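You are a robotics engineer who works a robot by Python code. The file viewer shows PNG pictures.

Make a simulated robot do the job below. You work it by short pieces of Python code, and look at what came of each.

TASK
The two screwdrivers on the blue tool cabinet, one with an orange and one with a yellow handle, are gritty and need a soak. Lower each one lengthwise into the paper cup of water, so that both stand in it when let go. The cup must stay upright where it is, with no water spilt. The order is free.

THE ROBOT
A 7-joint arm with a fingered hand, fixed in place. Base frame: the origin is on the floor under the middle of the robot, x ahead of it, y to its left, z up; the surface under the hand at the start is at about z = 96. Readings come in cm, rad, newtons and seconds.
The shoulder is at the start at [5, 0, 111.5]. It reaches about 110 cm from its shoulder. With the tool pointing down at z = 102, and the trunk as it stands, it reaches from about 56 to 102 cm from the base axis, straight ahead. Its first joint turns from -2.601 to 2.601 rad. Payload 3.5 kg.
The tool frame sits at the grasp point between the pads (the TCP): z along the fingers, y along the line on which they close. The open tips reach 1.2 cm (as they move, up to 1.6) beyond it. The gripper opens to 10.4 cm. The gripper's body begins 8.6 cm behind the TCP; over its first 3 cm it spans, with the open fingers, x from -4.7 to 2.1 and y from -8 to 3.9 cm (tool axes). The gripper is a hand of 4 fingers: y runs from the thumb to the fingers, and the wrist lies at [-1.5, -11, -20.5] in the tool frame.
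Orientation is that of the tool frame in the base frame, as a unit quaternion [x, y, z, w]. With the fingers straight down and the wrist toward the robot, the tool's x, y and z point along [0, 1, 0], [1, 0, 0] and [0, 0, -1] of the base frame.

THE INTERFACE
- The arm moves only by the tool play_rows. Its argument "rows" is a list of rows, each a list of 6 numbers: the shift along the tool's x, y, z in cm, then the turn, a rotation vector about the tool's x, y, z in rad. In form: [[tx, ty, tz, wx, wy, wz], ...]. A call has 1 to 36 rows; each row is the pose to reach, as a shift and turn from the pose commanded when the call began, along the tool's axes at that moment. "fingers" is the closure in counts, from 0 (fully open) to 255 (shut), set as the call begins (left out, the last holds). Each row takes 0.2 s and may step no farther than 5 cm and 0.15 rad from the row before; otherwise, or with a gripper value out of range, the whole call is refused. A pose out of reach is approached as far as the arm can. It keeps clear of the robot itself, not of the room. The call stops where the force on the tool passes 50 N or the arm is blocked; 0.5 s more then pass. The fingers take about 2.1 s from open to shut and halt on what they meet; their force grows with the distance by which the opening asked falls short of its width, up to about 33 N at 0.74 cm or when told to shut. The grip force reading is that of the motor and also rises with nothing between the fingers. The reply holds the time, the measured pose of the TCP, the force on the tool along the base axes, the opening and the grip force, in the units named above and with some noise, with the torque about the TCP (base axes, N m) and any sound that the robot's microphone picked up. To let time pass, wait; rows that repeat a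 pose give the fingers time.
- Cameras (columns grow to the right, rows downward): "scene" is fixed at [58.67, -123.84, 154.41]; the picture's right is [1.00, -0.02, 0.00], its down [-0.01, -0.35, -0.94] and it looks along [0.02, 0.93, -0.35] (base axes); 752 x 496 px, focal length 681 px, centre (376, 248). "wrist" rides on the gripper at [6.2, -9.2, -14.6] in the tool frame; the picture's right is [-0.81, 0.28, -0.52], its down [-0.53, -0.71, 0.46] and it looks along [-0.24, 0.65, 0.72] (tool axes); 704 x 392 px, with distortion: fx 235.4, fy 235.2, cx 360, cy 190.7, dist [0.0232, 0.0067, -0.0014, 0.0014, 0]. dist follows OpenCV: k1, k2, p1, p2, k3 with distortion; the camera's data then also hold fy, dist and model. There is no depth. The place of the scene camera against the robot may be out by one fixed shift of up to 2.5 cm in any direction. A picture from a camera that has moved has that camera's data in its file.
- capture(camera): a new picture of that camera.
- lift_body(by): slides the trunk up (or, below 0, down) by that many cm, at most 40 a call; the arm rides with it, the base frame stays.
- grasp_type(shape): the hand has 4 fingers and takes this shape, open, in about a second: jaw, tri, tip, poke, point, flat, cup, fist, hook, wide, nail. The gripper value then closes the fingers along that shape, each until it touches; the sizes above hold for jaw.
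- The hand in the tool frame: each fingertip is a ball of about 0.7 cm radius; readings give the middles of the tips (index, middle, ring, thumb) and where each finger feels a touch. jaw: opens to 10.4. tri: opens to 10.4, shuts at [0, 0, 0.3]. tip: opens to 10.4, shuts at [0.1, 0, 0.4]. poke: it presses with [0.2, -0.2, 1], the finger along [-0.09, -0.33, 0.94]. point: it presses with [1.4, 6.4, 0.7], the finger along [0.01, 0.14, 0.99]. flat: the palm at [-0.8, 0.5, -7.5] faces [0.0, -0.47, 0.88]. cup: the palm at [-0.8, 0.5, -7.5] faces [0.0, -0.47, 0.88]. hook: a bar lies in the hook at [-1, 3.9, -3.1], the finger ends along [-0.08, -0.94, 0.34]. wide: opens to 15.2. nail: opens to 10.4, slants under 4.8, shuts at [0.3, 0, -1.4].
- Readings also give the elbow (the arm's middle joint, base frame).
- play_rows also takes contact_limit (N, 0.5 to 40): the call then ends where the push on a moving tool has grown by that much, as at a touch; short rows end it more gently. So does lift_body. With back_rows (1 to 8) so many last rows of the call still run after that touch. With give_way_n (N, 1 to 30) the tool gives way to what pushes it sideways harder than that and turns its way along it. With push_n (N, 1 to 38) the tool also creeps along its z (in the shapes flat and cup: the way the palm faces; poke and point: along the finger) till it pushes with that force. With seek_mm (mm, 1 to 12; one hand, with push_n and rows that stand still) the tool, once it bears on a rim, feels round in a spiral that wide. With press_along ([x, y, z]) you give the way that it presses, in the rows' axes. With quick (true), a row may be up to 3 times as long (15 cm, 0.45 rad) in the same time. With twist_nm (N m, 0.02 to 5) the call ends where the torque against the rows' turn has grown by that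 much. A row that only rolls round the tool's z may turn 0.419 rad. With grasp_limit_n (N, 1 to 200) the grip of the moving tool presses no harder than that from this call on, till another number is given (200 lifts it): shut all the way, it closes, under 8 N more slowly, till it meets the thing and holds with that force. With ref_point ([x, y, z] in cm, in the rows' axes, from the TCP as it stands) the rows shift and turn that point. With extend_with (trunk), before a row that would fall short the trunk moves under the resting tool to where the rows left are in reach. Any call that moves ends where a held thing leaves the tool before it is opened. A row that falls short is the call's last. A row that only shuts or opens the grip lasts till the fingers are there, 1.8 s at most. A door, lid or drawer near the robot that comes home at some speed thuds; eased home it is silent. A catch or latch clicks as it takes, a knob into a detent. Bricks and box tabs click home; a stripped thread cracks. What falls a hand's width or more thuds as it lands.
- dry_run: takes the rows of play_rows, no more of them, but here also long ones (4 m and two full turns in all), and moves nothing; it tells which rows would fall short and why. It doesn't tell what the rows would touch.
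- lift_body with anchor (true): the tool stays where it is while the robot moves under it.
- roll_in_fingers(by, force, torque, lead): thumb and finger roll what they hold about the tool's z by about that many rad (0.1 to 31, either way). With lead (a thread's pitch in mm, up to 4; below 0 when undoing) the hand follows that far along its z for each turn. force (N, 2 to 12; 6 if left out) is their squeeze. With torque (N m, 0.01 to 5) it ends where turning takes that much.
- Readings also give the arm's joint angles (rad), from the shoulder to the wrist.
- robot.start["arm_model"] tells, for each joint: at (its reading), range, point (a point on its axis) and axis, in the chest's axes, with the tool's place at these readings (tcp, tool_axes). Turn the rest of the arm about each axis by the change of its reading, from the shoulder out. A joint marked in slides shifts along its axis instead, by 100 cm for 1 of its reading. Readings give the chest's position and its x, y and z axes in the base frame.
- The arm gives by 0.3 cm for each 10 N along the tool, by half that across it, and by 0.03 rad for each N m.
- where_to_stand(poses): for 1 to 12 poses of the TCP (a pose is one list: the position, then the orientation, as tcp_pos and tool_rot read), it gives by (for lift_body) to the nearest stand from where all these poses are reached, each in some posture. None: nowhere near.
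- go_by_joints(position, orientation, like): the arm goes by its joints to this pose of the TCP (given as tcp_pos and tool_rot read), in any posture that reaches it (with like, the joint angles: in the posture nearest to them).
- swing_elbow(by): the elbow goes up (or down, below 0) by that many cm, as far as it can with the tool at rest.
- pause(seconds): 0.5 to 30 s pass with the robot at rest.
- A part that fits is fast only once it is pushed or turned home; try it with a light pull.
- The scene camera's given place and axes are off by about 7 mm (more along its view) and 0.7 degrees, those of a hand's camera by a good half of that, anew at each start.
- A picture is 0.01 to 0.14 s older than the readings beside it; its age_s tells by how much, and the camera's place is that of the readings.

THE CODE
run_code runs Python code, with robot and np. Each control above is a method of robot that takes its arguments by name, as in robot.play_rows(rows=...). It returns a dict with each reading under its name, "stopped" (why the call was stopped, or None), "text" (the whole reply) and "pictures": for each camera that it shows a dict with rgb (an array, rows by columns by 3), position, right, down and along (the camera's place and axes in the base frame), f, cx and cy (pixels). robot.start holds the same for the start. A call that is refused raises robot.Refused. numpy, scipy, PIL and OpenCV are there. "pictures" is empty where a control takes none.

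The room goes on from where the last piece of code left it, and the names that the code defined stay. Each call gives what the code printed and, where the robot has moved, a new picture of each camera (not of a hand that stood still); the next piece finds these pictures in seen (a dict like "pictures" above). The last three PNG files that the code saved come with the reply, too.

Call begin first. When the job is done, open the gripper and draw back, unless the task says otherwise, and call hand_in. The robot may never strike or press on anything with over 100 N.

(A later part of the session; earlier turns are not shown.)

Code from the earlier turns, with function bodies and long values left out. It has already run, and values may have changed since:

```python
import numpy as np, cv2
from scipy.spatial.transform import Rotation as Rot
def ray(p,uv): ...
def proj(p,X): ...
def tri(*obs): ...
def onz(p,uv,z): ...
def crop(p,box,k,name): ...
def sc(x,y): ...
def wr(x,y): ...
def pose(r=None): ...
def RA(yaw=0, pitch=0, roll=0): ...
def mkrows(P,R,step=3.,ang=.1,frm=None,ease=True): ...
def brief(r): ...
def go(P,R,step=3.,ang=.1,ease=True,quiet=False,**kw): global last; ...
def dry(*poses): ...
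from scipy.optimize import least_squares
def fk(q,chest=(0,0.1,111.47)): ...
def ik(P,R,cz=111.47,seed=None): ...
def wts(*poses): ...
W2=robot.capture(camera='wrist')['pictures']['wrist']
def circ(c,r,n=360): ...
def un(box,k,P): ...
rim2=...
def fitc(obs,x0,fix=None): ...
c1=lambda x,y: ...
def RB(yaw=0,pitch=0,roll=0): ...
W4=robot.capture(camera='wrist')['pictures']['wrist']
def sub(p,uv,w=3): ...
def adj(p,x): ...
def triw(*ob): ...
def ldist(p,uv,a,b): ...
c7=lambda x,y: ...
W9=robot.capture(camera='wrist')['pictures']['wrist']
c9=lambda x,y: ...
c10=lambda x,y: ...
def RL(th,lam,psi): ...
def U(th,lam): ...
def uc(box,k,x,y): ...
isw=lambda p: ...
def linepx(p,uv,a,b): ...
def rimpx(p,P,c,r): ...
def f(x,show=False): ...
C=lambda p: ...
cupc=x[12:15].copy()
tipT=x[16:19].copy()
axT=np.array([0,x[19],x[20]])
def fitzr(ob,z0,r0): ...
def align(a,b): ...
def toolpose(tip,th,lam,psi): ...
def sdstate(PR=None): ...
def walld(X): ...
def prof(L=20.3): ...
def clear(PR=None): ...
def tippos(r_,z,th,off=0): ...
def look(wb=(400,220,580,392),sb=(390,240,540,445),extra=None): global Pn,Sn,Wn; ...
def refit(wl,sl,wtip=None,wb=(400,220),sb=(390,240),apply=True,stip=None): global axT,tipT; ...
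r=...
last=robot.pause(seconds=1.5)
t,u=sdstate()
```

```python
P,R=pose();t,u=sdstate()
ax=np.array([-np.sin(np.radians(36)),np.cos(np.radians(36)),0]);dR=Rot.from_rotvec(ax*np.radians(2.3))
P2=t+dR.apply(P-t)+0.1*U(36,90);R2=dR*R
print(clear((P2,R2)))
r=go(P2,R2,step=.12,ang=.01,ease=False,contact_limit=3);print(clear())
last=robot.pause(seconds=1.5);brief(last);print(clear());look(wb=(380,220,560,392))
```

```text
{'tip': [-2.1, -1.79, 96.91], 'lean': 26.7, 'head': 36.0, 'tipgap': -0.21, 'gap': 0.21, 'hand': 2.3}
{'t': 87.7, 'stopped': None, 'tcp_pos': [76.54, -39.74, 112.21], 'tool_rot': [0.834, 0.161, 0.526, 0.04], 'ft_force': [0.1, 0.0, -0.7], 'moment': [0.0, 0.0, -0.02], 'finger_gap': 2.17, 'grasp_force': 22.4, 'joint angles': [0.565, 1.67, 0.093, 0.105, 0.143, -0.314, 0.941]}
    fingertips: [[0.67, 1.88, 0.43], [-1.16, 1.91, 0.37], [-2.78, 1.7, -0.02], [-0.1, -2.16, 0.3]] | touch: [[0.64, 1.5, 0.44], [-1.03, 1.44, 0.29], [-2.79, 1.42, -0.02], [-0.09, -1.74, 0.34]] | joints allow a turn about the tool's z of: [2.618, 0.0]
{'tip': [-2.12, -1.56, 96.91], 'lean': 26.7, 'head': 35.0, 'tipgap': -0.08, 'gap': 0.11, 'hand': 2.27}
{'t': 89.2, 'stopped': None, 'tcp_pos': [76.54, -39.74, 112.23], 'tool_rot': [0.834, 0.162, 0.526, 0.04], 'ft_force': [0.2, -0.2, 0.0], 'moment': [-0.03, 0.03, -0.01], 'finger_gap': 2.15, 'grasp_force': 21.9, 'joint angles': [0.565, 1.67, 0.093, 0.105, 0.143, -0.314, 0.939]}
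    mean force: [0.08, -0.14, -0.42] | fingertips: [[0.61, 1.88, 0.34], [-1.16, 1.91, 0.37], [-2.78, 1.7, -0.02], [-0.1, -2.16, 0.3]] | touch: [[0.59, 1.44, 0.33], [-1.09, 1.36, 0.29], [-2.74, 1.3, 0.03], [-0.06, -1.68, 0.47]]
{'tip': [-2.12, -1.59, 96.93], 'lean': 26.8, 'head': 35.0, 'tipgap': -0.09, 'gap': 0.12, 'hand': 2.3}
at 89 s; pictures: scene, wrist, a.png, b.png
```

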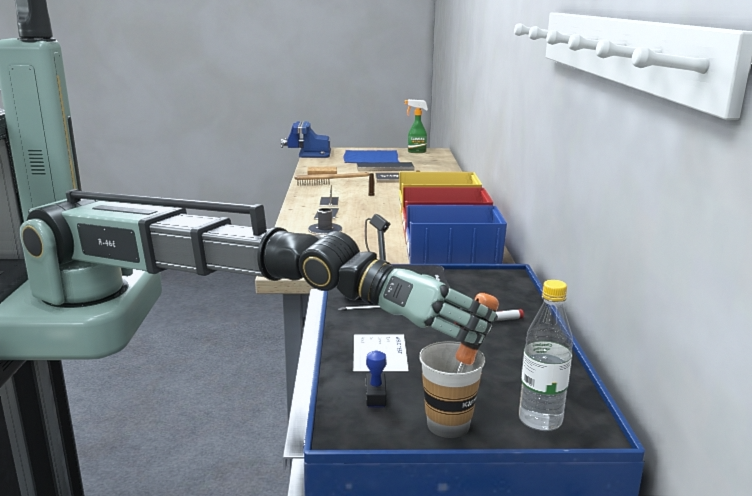

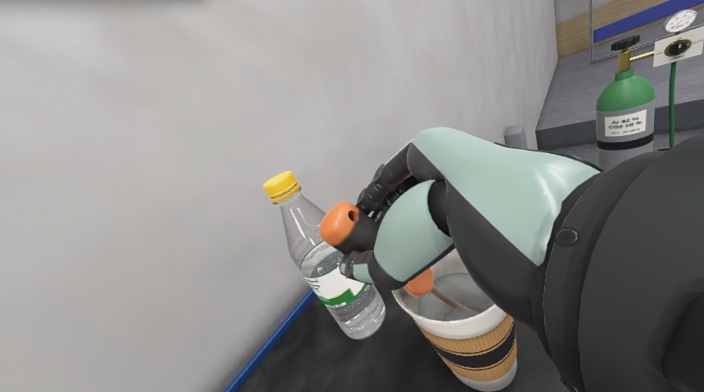

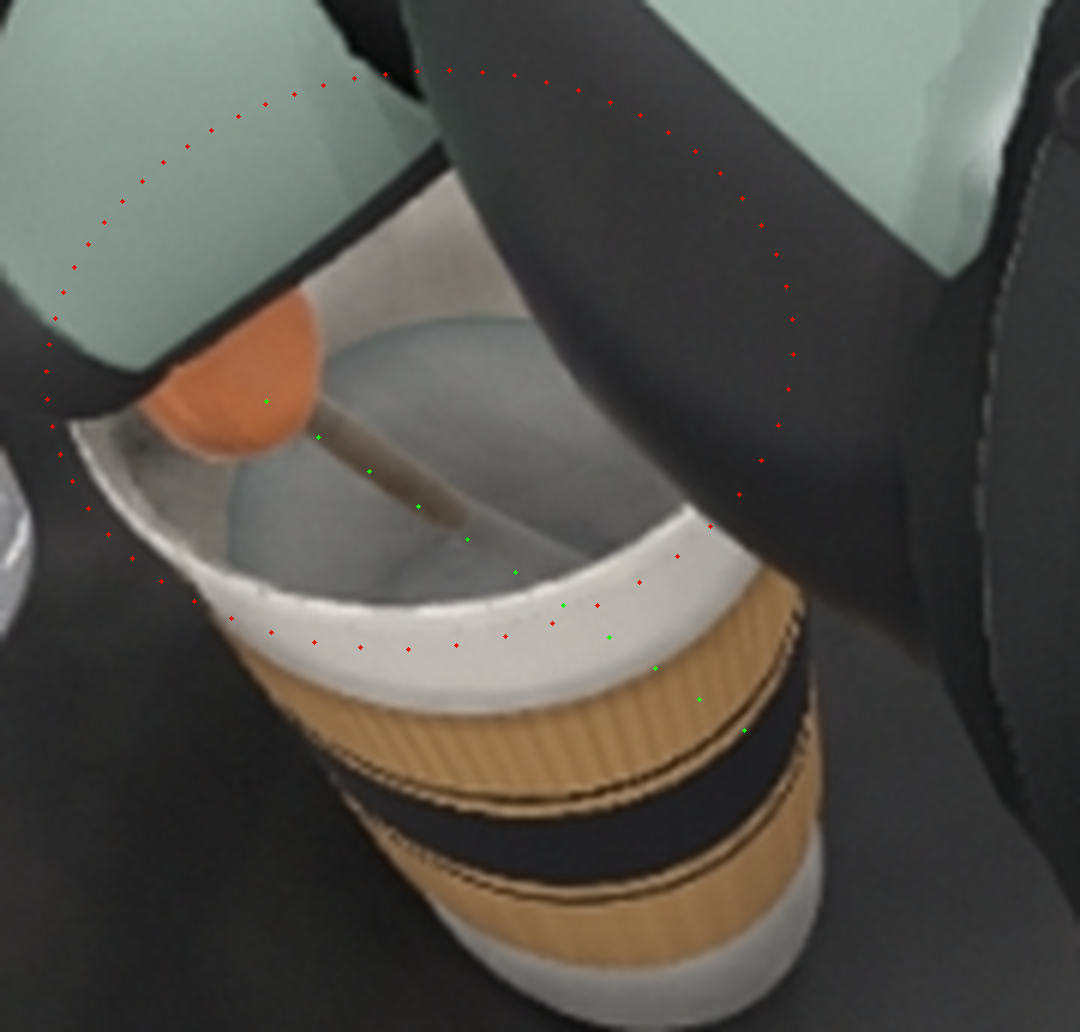

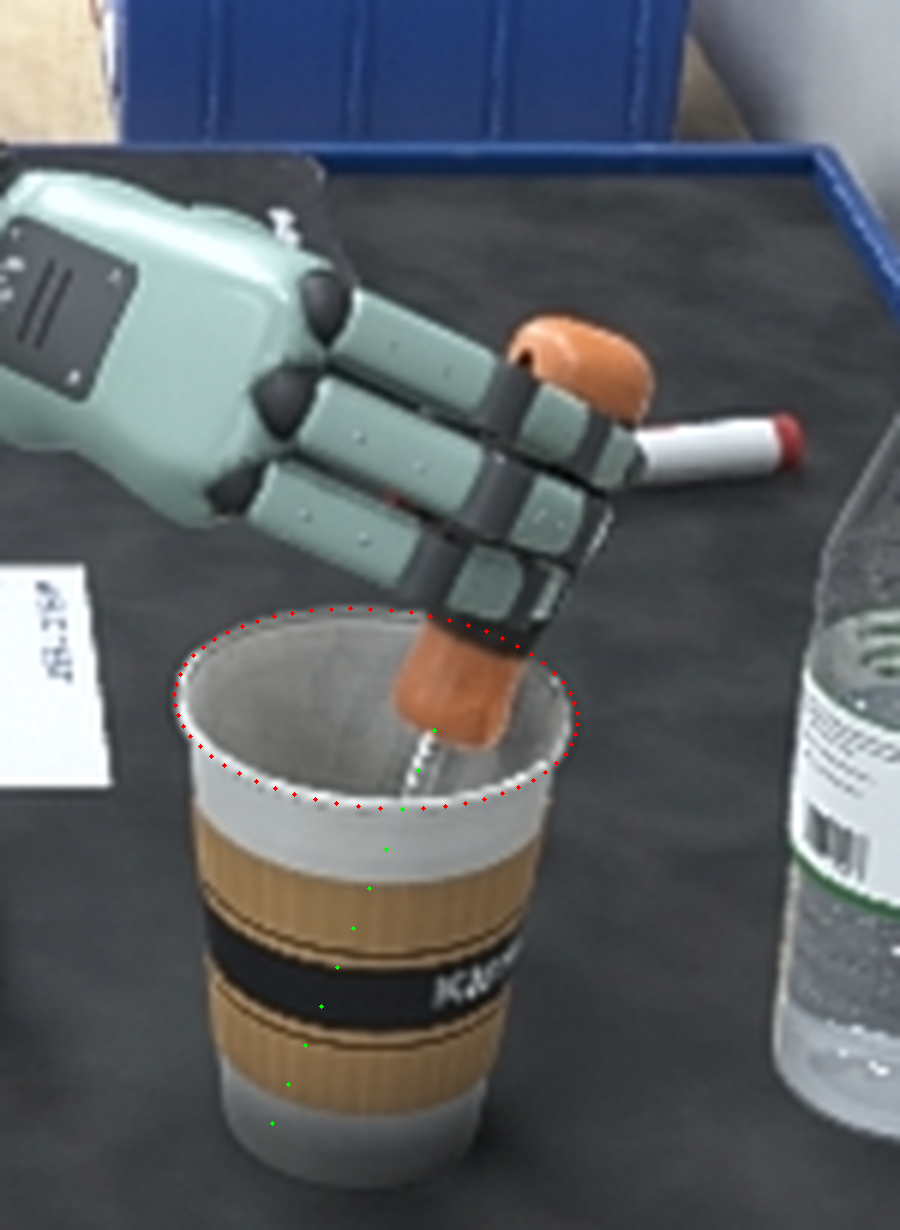

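```python
last=robot.play_rows(rows=[[0]*6]*4,grasp_limit_n=4);brief(last)
last=robot.play_rows(rows=[[0]*6]*5,fingers=172);brief(last)
last=robot.pause(seconds=1);brief(last);look(wb=(320,190,560,392))
```

```text
{'t': 90.6, 'stopped': None, 'tcp_pos': [76.53, -39.74, 112.23], 'tool_rot': [0.833, 0.162, 0.527, 0.04], 'ft_force': [0.0, 0.3, -0.3], 'moment': [0.0, -0.01, -0.01], 'finger_gap': 2.79, 'grasp_force': 4.5, 'joint angles': [0.565, 1.67, 0.093, 0.105, 0.141, -0.316, 0.941]}
    mean force: [0.02, 0.03, -0.19] | fingertips: [[0.63, 1.98, 0.42], [-1.03, 1.78, 0.38], [-2.82, 1.83, 0.03], [-0.13, -2.33, 0.27]] | touch: [[0.67, 1.5, 0.28], [-0.99, 1.34, 0.38], [-2.72, 1.29, -0.04], [-0.15, -1.8, 0.43]] | joints allow a turn about the tool's z of: [2.618, 0.0]
{'t': 92.1, 'stopped': None, 'tcp_pos': [76.49, -39.75, 112.19], 'tool_rot': [0.833, 0.162, 0.527, 0.04], 'ft_force': [-0.6, 0.6, -0.4], 'moment': [0.0, 0.02, 0.03], 'finger_gap': 3.36, 'grasp_force': 0.0, 'joint angles': [0.567, 1.67, 0.091, 0.105, 0.145, -0.314, 0.939]}
    mean force: [0.01, -0.08, -0.26] | fingertips: [[0.62, 2.32, 0.4], [-1.2, 2.42, 0.38], [-2.8, 2.41, 0.09], [0.04, -2.48, 0.33]] | joints allow a turn about the tool's z of: [2.618, 0.0]
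{'t': 93.1, 'stopped': None, 'tcp_pos': [76.49, -39.75, 112.19], 'tool_rot': [0.833, 0.162, 0.527, 0.04], 'ft_force': [-0.3, -0.8, 0.2], 'moment': [0.0, 0.02, -0.02], 'finger_gap': 3.36, 'grasp_force': 0.0, 'joint angles': [0.567, 1.67, 0.091, 0.105, 0.145, -0.314, 0.939]}
    mean force: [0.06, 0.06, -0.18] | fingertips: [[0.62, 2.32, 0.4], [-1.2, 2.42, 0.38], [-2.8, 2.41, 0.09], [0.04, -2.48, 0.33]]
at 93 s; pictures: scene, wrist, a.png, b.png
```

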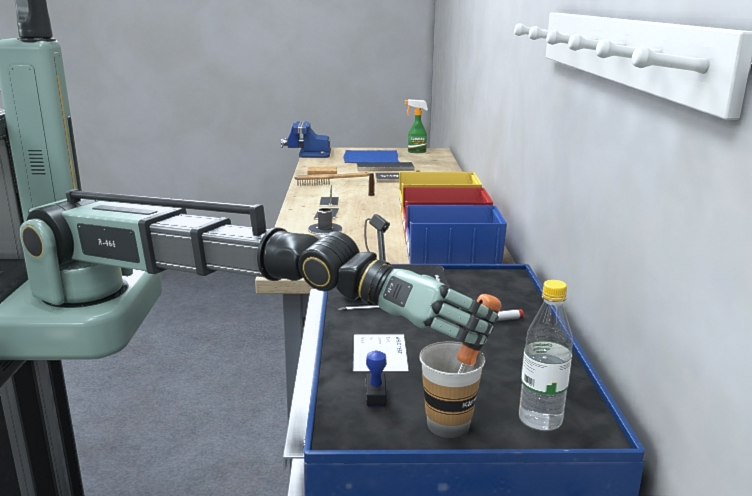

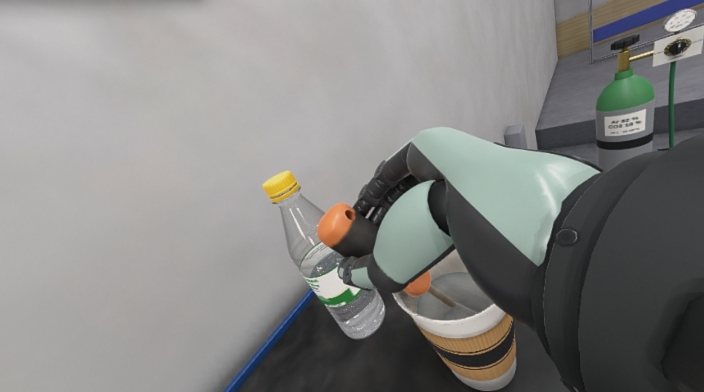

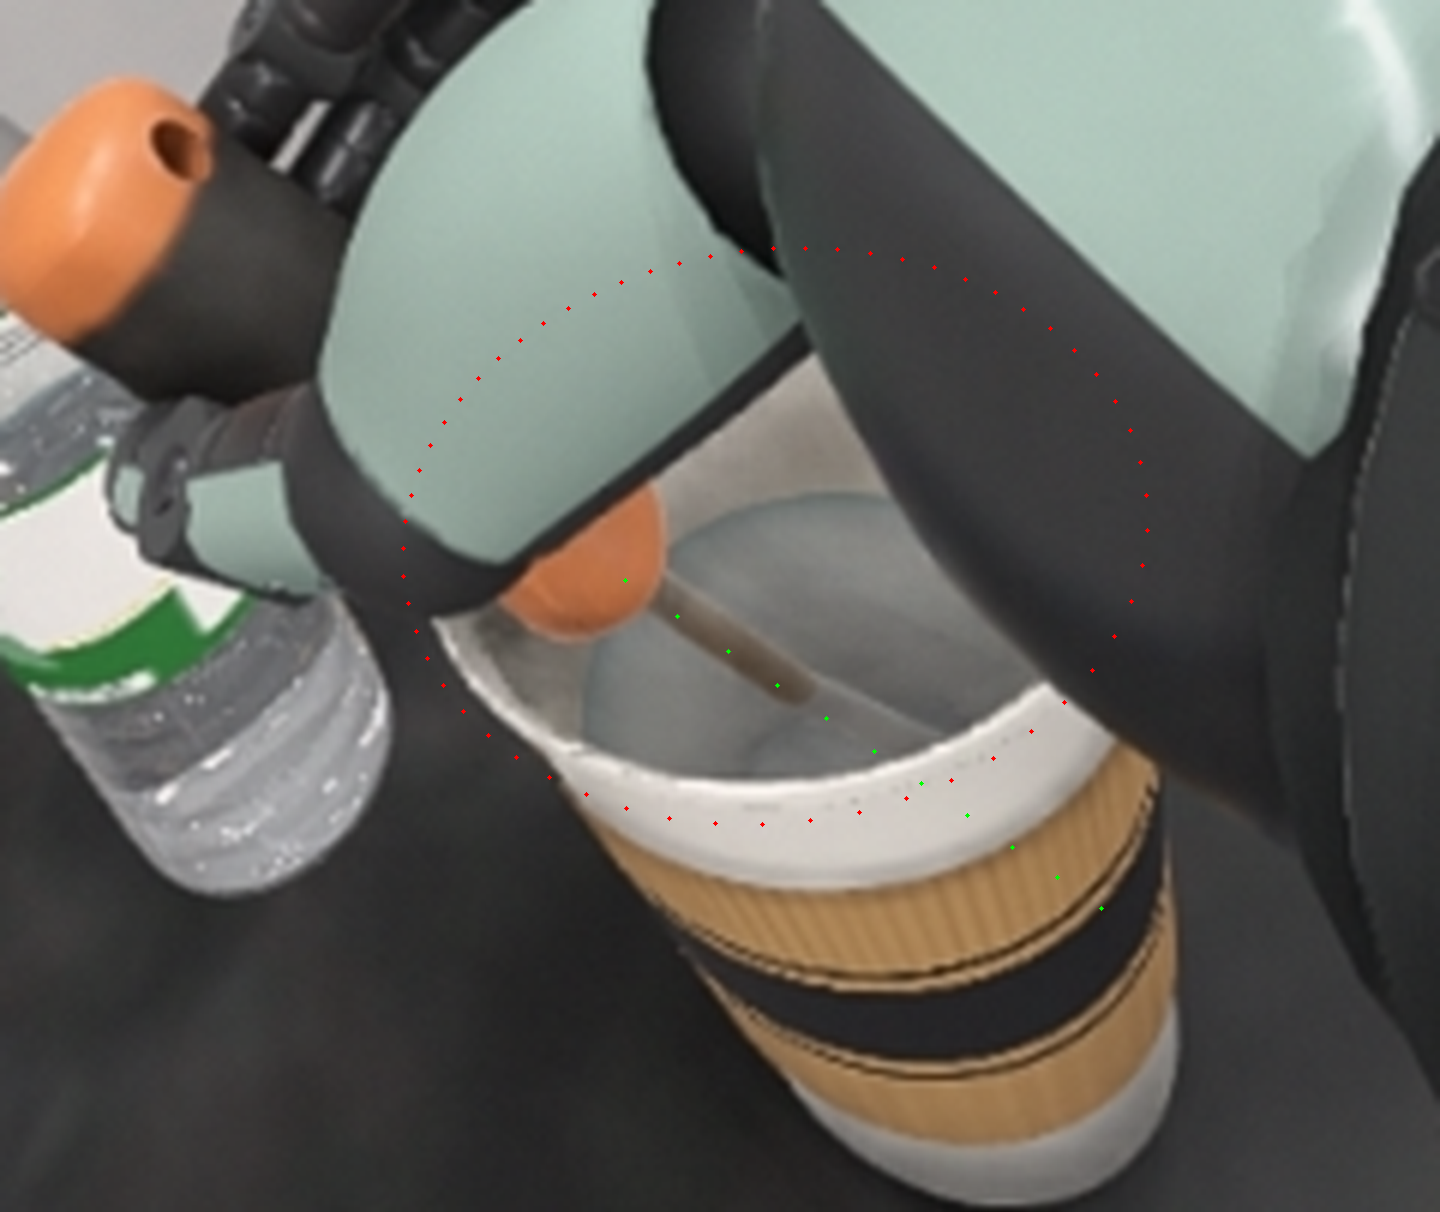

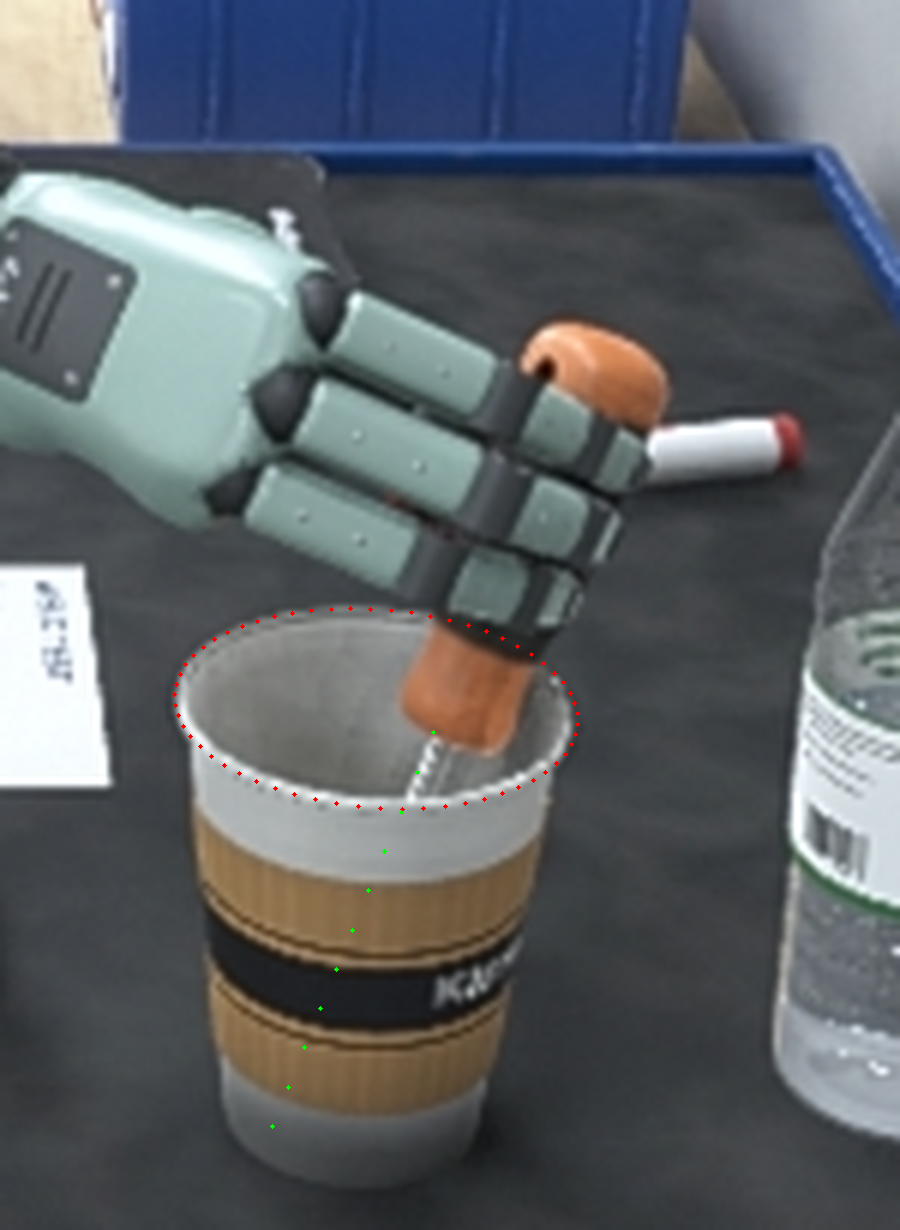

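```python
last=robot.play_rows(rows=[[0]*6]*4,fingers=105);brief(last)
P,R=pose()
r=go(P+R.apply([1.0,0,-5]),R,step=.6,quiet=True,contact_limit=4);print(r['stopped'])
P,R=pose()
r=go(P+R.apply([0,0,-3])+[0,0,6],R,step=1.5)
last=robot.pause(seconds=1);look(wb=(320,190,560,392));O1=(Wn,Sn)
```

```text
{'t': 94.7, 'stopped': None, 'tcp_pos': [76.49, -39.75, 112.2], 'tool_rot': [0.833, 0.162, 0.527, 0.04], 'ft_force': [-0.4, -0.7, 0.3], 'moment': [-0.03, 0.02, 0.0], 'finger_gap': 5.96, 'grasp_force': 0.1, 'joint angles': [0.567, 1.67, 0.091, 0.105, 0.145, -0.314, 0.939]}
    mean force: [0.08, 0.11, -0.09] | fingertips: [[0.59, 3.77, 0.49], [-1.1, 3.79, 0.39], [-2.82, 3.82, 0.11], [-0.02, -4.02, 0.4]] | joints allow a turn about the tool's z of: [2.618, 0.0]
None
{'t': 99.9, 'stopped': None, 'tcp_pos': [69.58, -40.26, 122.54], 'tool_rot': [0.834, 0.162, 0.526, 0.04], 'ft_force': [0.4, -0.1, -0.2], 'moment': [-0.02, 0.02, 0.01], 'finger_gap': 5.96, 'grasp_force': 0.1, 'joint angles': [0.642, 1.864, 0.077, 0.089, 0.239, -0.518, 0.852]}
    fingertips: [[0.59, 3.77, 0.49], [-1.1, 3.79, 0.39], [-2.82, 3.82, 0.11], [-0.02, -4.02, 0.4]] | joints allow a turn about the tool's z of: [2.443, -0.175]
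at 101 s; pictures: scene, wrist, a.png, b.png
```

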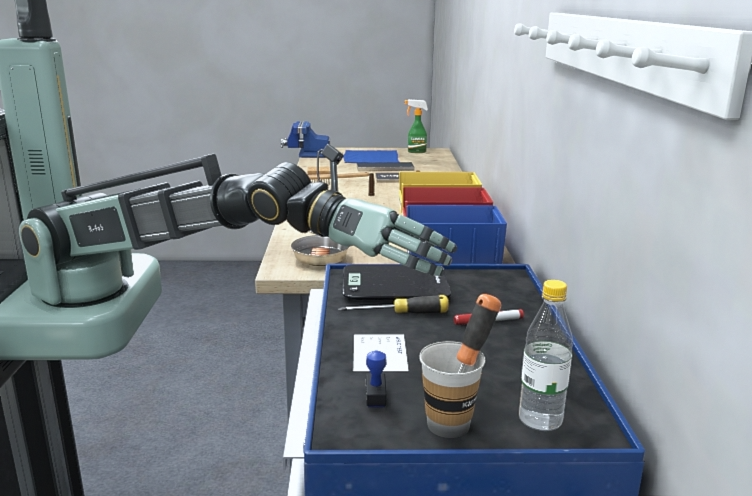

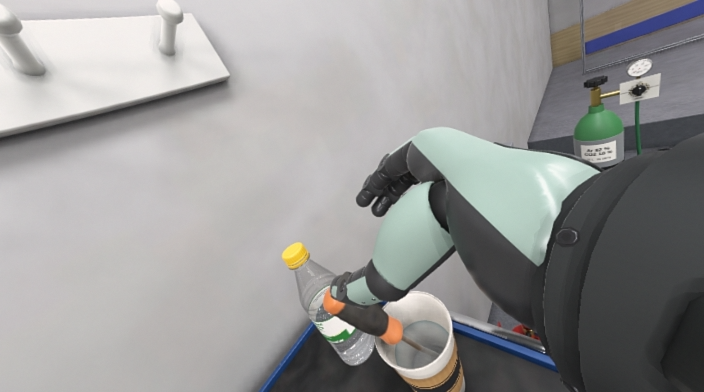

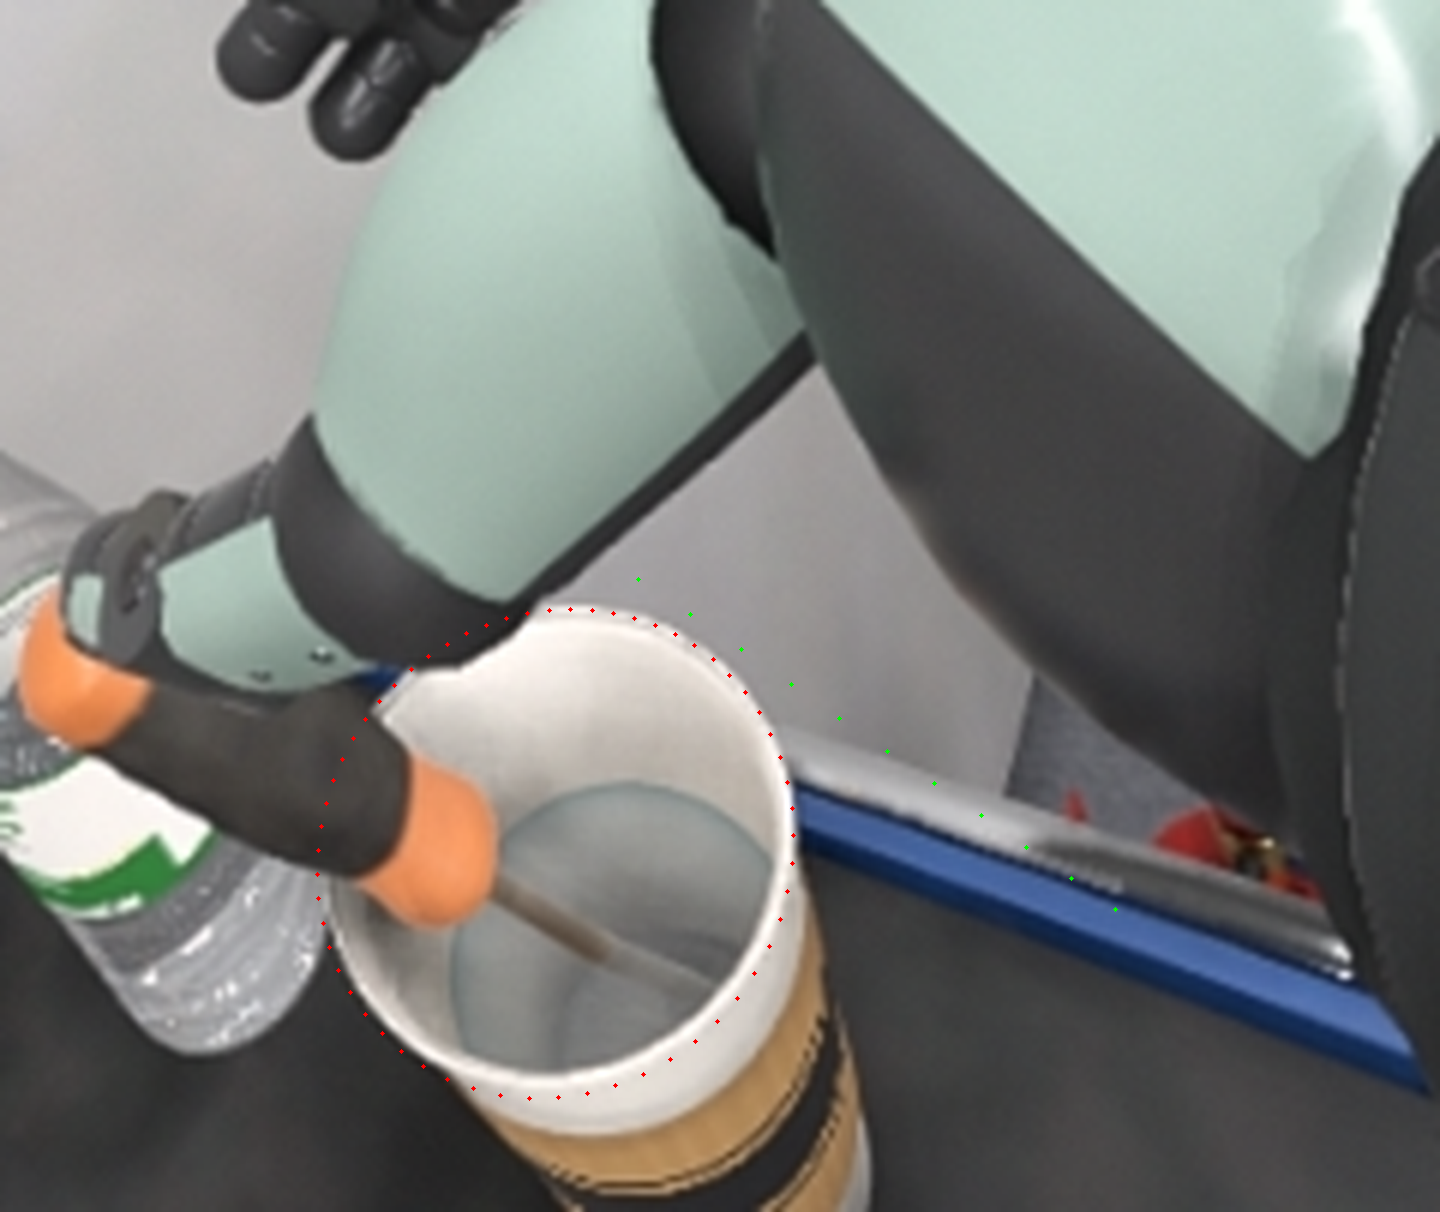

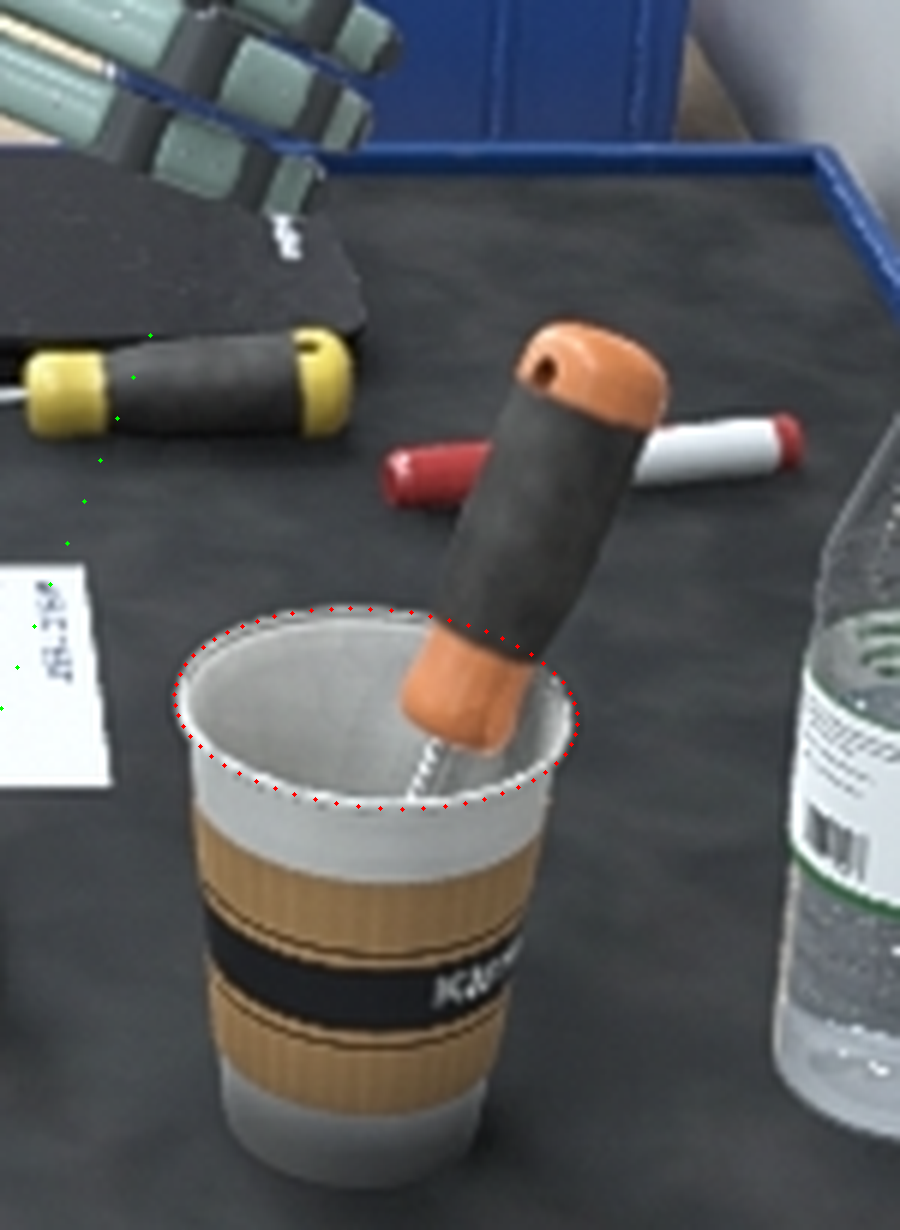

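```python
R=RB(30,15);camP=np.array([71,-43.5,136]);P=camP-R.apply([6.2,-9.2,-14.6]);print(P)
dry((P,R))
r=go(P,R,step=2,ang=.08)
last=robot.pause(seconds=.8)
O2=robot.capture(camera='wrist')['pictures']['wrist']
u=proj(C(O2),cupc)[0];print(u)
b2=(int(u[0])-70,max(0,min(392-140,int(u[1])-80)));crop(O2,(b2[0],b2[1],b2[0]+140,b2[1]+140),8,'a.png');print(b2)
```

```text
[ 73.68609939 -52.57242475 120.29280486]
every row is in reach
fingertips at the last pose, as now bent (base frame): [[76.3, -55.4, 120.2], [74.9, -56.3, 119.7], [73.4, -57.2, 119.6], [72.0, -49.2, 120.1]]
{'t': 104.7, 'stopped': None, 'tcp_pos': [73.9, -52.69, 120.23], 'tool_rot': [0.958, 0.256, 0.123, -0.032], 'ft_force': [0.0, 0.8, -0.4], 'moment': [-0.03, 0.01, -0.01], 'finger_gap': 5.96, 'grasp_force': 0.2, 'joint angles': [0.675, 1.936, 0.19, 0.202, -0.033, -1.246, 0.459]}
    fingertips: [[0.59, 3.77, 0.49], [-1.1, 3.79, 0.39], [-2.82, 3.82, 0.11], [-0.02, -4.02, 0.4]] | joints allow a turn about the tool's z of: [0.873, -1.571]
[250.28718675 375.41186472]
(180, 252)
at 105 s; pictures: scene, wrist, a.png
```

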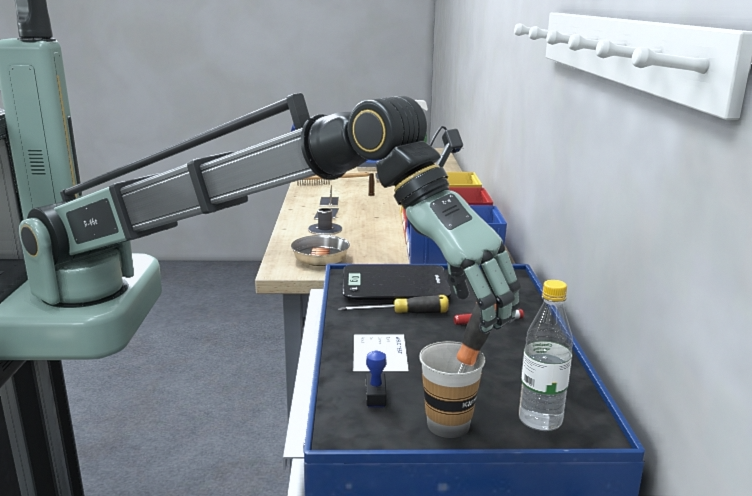

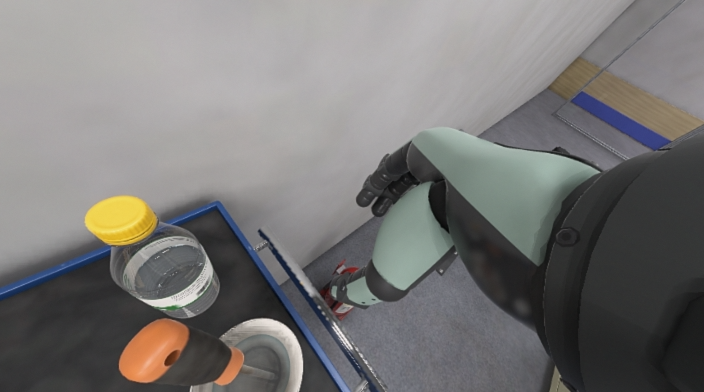

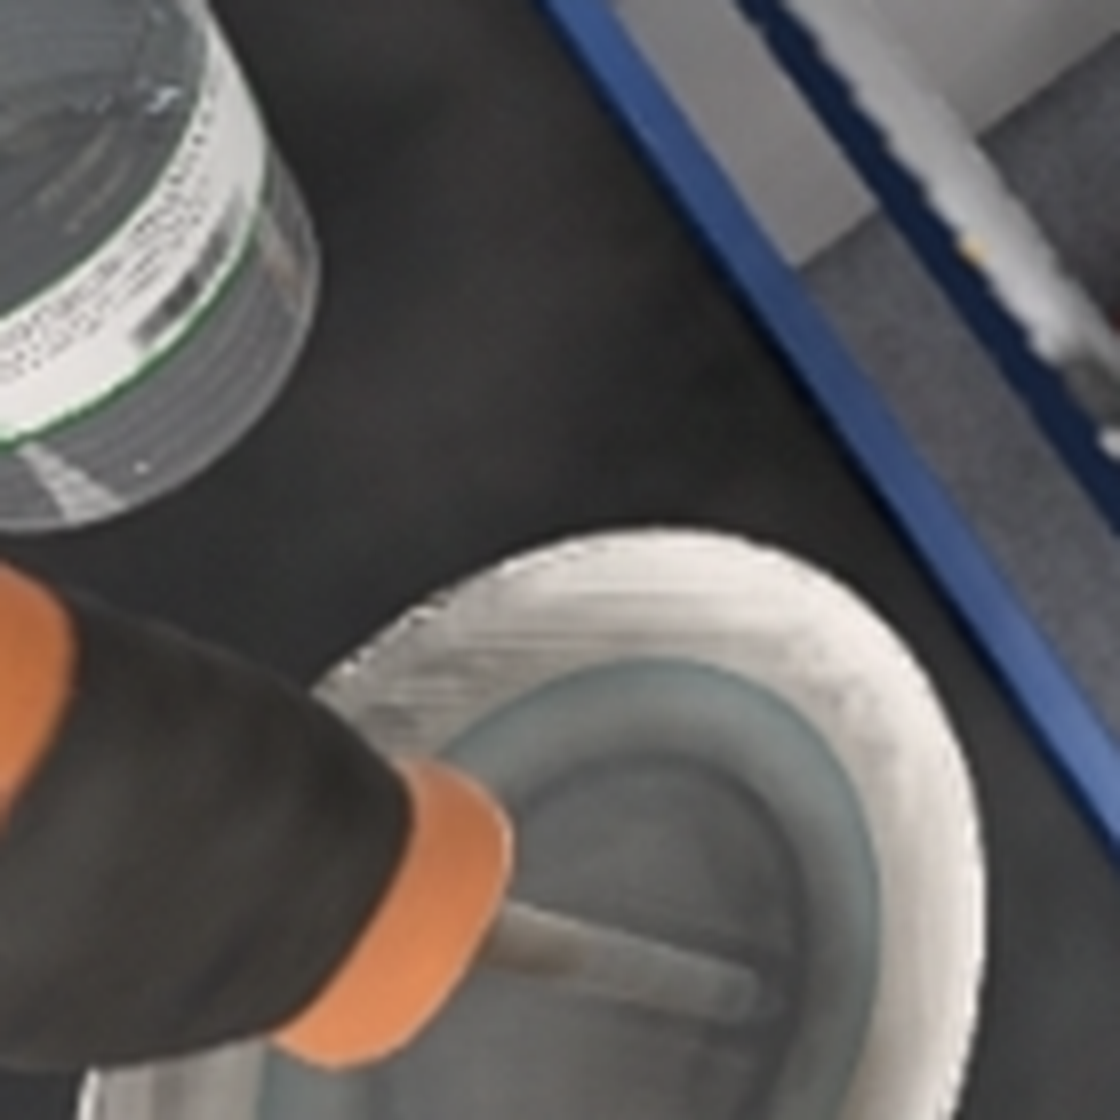

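```python
rimO2=un(b2,8,[(320,685),(440,590),(560,543),(670,526),(800,560),(905,645),(970,780),(988,920),(972,1080),(82,1100)])
rimO1=un((320,190),6,[(385,700),(560,603),(660,620),(740,675),(785,760),(797,830),(330,920),(365,1000),(430,1058)])
print('cup',fitc([(C(O2),rimO2),(C(O1[0]),rimO1),(C(W2),rim2)],[72,-42.4,107.1,4.5]))
Ls=[(O2,uc(b2,8,500,935)),(O2,uc(b2,8,740,992)),(O1[0],uc((320,190),6,500,888)),(O1[0],uc((320,190),6,600,945)),(O1[0],uc((320,190),6,700,995)),(O1[1],uc((390,240),6,440,745)),(O1[1],uc((390,240),6,420,792)),(O1[1],uc((390,240),6,582,410)),(O1[1],uc((390,240),6,485,645)),(O2,uc(b2,8,340,895)),(O1[0],uc((320,190),6,385,815))]
o=least_squares(lambda x:[linepx(C(p),uv,np.array([x[0],x[1],96.8]),np.array([x[2],x[3],110.])) for p,uv in Ls],[70,-44,76,-40]);print(o.x,o.fun.round(1))
oT=np.array([o.x[0],o.x[1],96.8]);oU=np.array([o.x[2],o.x[3],110.])-oT;oU/=np.linalg.norm(oU)
print('orange tip',oT-[cupc[0],cupc[1],0],'lean',np.degrees(np.arccos(oU[2])),'head',np.degrees(np.arctan2(oU[1],oU[0])))
print('water entry',ldist(C(O2),uc(b2,8,575,953),oT,oT+oU),ldist(C(O1[0]),uc((320,190),6,607,948),oT,oT+oU))
r=go([66,-46,125],RB(20,20),step=2.5,quiet=True)
r=go([66,-22,120],RB(15,10),step=3,quiet=True)
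r=go([71,-10,107],RB(15,0),step=2.5,fingers=152)
last=robot.pause(seconds=.6);Y1=robot.capture(camera='wrist')['pictures']['wrist']
r=go([73.5,-5.1,102.5],RB(0,-3),step=2)
last=robot.pause(seconds=.6);Y2=robot.capture(camera='wrist')['pictures']['wrist']
crop(Y1,(130,170,430,392),4,'a.png');crop(Y2,(230,170,530,392),4,'b.png')
```

```text
cup (array([ 72.17, -42.44, 107.33,   4.54]), np.float64(0.059))
[ 70.06760593 -44.36672718  75.83861286 -40.29161772] [-0.1 -0.2 -0.4 -0.3  0.6  0.   0.  -0.2  0.3  0.1  0.3]
orange tip [-2.18445882 -1.95241838 96.8       ] lean 28.156143239265386 head 35.22724991924615
water entry (-0.02, [72.69, -42.52, 102.8]) (-0.03, [72.58, -42.59, 102.55])
{'t': 113.5, 'stopped': None, 'tcp_pos': [70.97, -10.03, 107.0], 'tool_rot': [0.992, 0.129, -0.001, -0.001], 'ft_force': [0.4, 0.2, -0.3], 'moment': [0.01, -0.02, 0.01], 'finger_gap': 4.23, 'grasp_force': 0.1, 'joint angles': [-0.003, 1.827, 0.113, 0.124, -0.62, -1.628, 1.213]}
    fingertips: [[0.56, 2.85, 0.42], [-1.11, 2.74, 0.4], [-2.91, 2.93, 0.13], [-0.01, -2.91, 0.28]] | joints allow a turn about the tool's z of: [0.698, -2.269]
{'t': 115.7, 'stopped': None, 'tcp_pos': [73.53, -5.22, 102.42], 'tool_rot': [1.0, 0.003, -0.025, 0.002], 'ft_force': [0.0, 0.2, -0.4], 'moment': [0.01, -0.01, -0.01], 'finger_gap': 4.23, 'grasp_force': 0.2, 'joint angles': [-0.087, 1.738, 0.141, 0.152, -0.661, -1.794, 1.501]}
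    fingertips: [[0.56, 2.85, 0.42], [-1.11, 2.74, 0.4], [-2.91, 2.93, 0.13], [-0.01, -2.91, 0.28]] | joints allow a turn about the tool's z of: [0.349, -2.618]
at 116 s; pictures: scene, wrist, a.png, b.png
```

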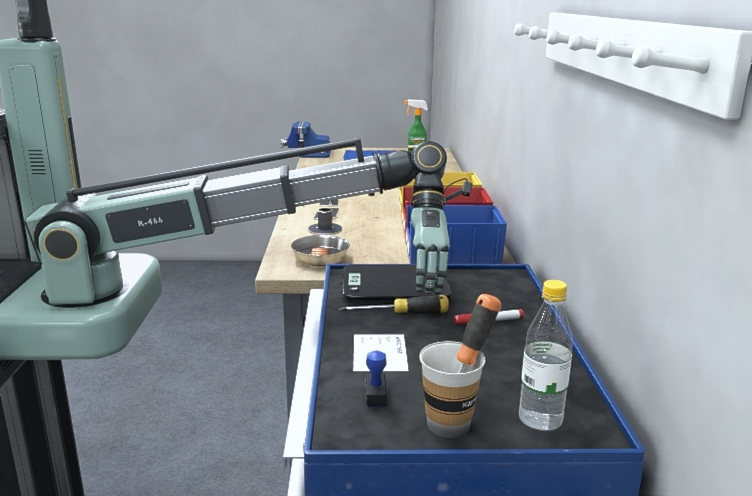

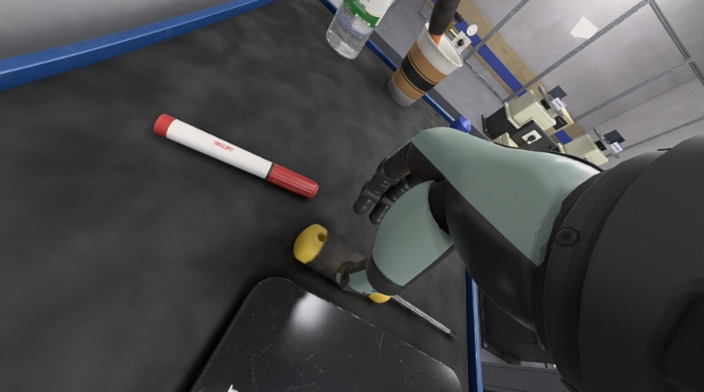

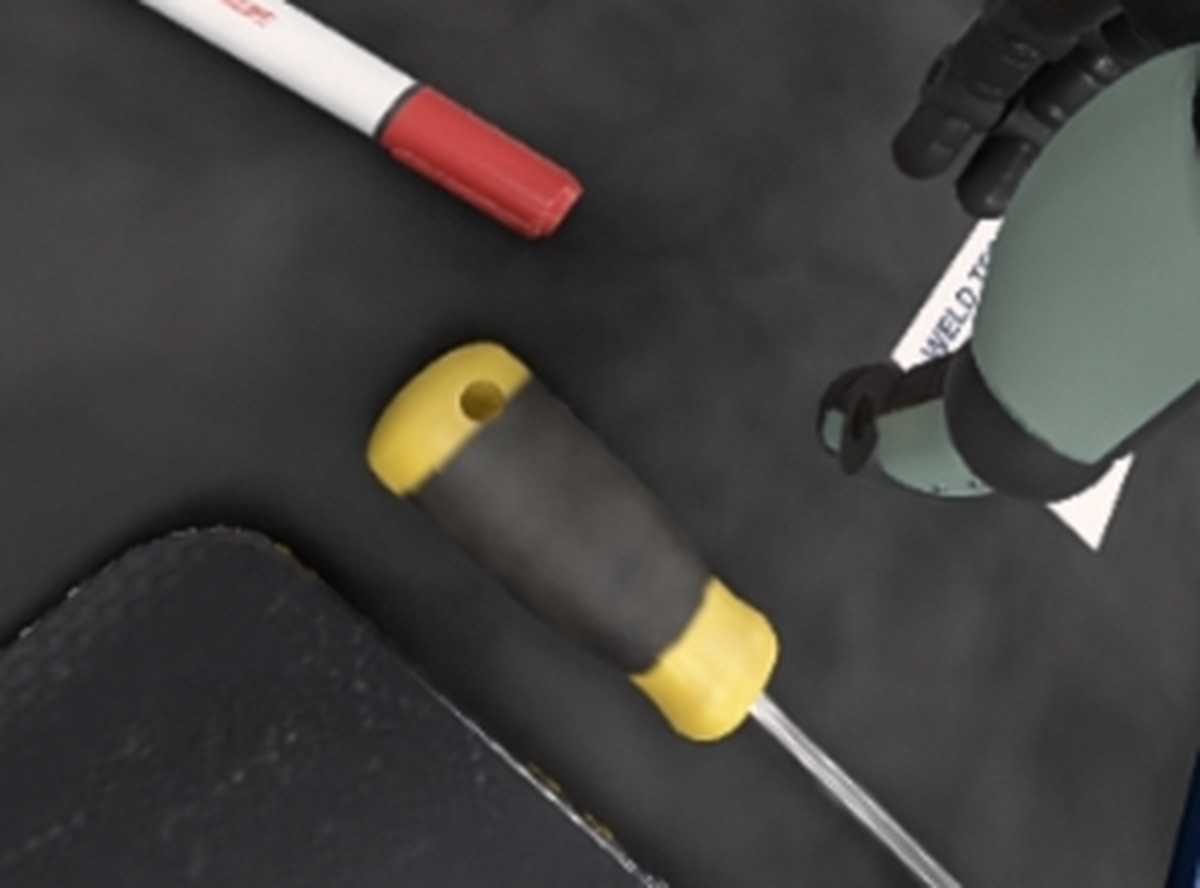

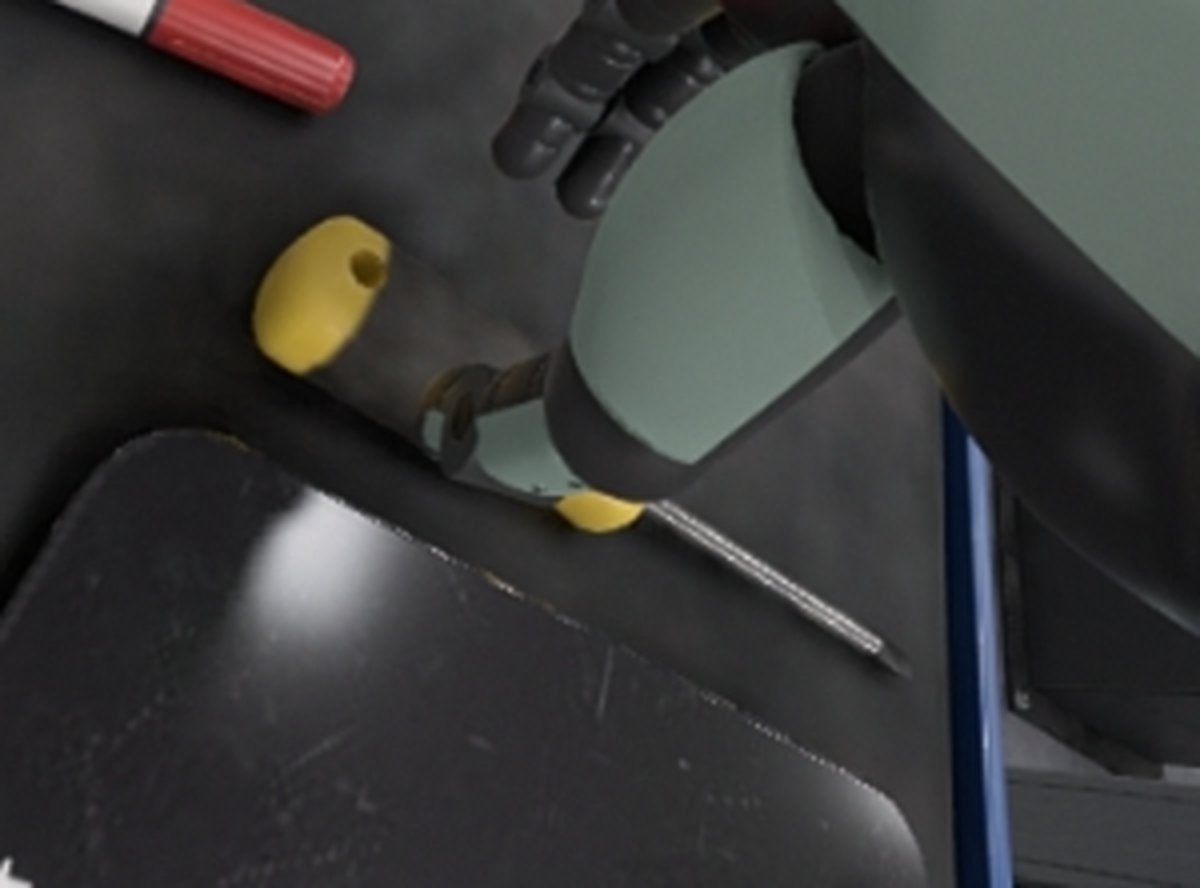

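```python
cy1=lambda x,y:uc((130,170),4,x,y);cy2=lambda x,y:uc((230,170),4,x,y)
print('hole',triw((Y1,cy1(483,400)),(Y2,cy2(367,268)),(W9,c9(58,545))))
edges=[(Y1,cy1,(532,376),(404,496)),(Y1,cy1,(715,577),(631,677)),(Y2,cy2,(390,241),(303,374)),(W4,wr,(258,348),(344,358)),(W4,wr,(233,474),(306,478))]
shaft=[(Y1,cy1(758,703)),(Y1,cy1(935,880)),(Y2,cy2(660,507)),(Y2,cy2(875,648)),(W4,wr(255,535)),(W4,wr(185,778))]
def f(x):
    a=[55,x[0],x[1]];b=[75,x[2],x[3]];out=[]
    def ld(p,uv):
        o,v=ray(C(p),uv);d=np.array(b)-a;n=np.cross(v,d);return (o-a)@n/np.linalg.norm(n)
    for p,c,u1,u2 in edges: out.append((ld(p,c(*u1))+ld(p,c(*u2)))/2)
    for p,uv in shaft: out.append(ld(p,uv))
    return out
o=least_squares(f,[-5,96.9,-5,97.6]);print(o.x.round(2),o.fun.round(2))
a=[55,o.x[0],o.x[1]];b=[75,o.x[2],o.x[3]]
print('tip',ldist(C(Y2),cy2(908,675),a,b),'junction',ldist(C(Y1),cy1(758,703),a,b),'end',ldist(C(Y1),cy1(415,375),a,b))
E=[(Y1,cy1(330,585)),(Y1,cy1(480,735)),(Y1,cy1(650,880)),(Y2,cy2(320,493)),(Y2,cy2(580,625)),(Y2,cy2(830,762)),(W4,wr(170,430)),(W4,wr(120,545)),(W4,wr(60,690))]
o=least_squares(lambda x:[linepx(C(p),uv,np.array([60,x[0],x[2]]),np.array([74,x[1],x[2]])) for p,uv in E],[-1.5,-1.5,98]);print('scale edge',o.x.round(2),o.fun.round(1))
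```

```text
hole (array([75.35, -5.27, 99.32]), [0.12, 0.07, 0.07])
[-4.8  96.54 -4.96 97.92] [-0.07 -0.06  0.06  0.04  0.01 -0.02 -0.09  0.06  0.04  0.    0.04]
tip (-0.09, [55.24, -4.8, 96.56]) junction (-0.02, [66.17, -4.89, 97.31]) end (0.01, [76.9, -4.98, 98.06])
scale edge [-1.4  -1.4  97.78] [ 0.6 -1.5 -0.8  0.2  0.8  0.1  0.5 -0.1  0.4]
at 116 s; pictures: none, as the robot has not moved
```

```python
r=go([73.7,-5.15,101],RB(-.4,4),step=.7,fingers=160)
r=go([73.7,-5.15,99.3],RB(-.4,4),step=.3,ease=False,contact_limit=3)
last=robot.pause(seconds=.6)
w=robot.capture(camera='wrist')['pictures']['wrist'];crop(w,(250,160,530,392),4,'a.png');print('hole',onz(C(w),uc((250,160),4,0,0),99.3))
```

```text
{'t': 117.6, 'stopped': None, 'tcp_pos': [73.74, -5.08, 101.06], 'tool_rot': [0.999, -0.006, 0.032, 0.004], 'ft_force': [0.3, 0.0, 0.2], 'moment': [0.01, 0.0, 0.0], 'finger_gap': 3.92, 'grasp_force': 0.1, 'joint angles': [-0.091, 1.719, 0.129, 0.141, -0.661, -1.7, 1.6]}
    fingertips: [[0.63, 2.63, 0.37], [-1.1, 2.59, 0.37], [-2.86, 2.75, 0.08], [-0.01, -2.68, 0.26]] | joints allow a turn about the tool's z of: [0.524, -3.491]
{'t': 119.2, 'stopped': None, 'tcp_pos': [73.67, -5.0, 99.26], 'tool_rot': [0.999, -0.007, 0.038, 0.0], 'ft_force': [0.1, -0.6, 0.5], 'moment': [-0.02, 0.0, 0.02], 'finger_gap': 3.92, 'grasp_force': 0.0, 'joint angles': [-0.091, 1.696, 0.127, 0.138, -0.651, -1.674, 1.621]}
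    fingertips: [[0.63, 2.63, 0.37], [-1.1, 2.59, 0.37], [-2.86, 2.75, 0.08], [-0.01, -2.68, 0.26]] | joints allow a turn about the tool's z of: [0.524, -3.665]
hole [83.38 -6.61 99.3 ]
at 120 s; pictures: scene, wrist, a.png
```

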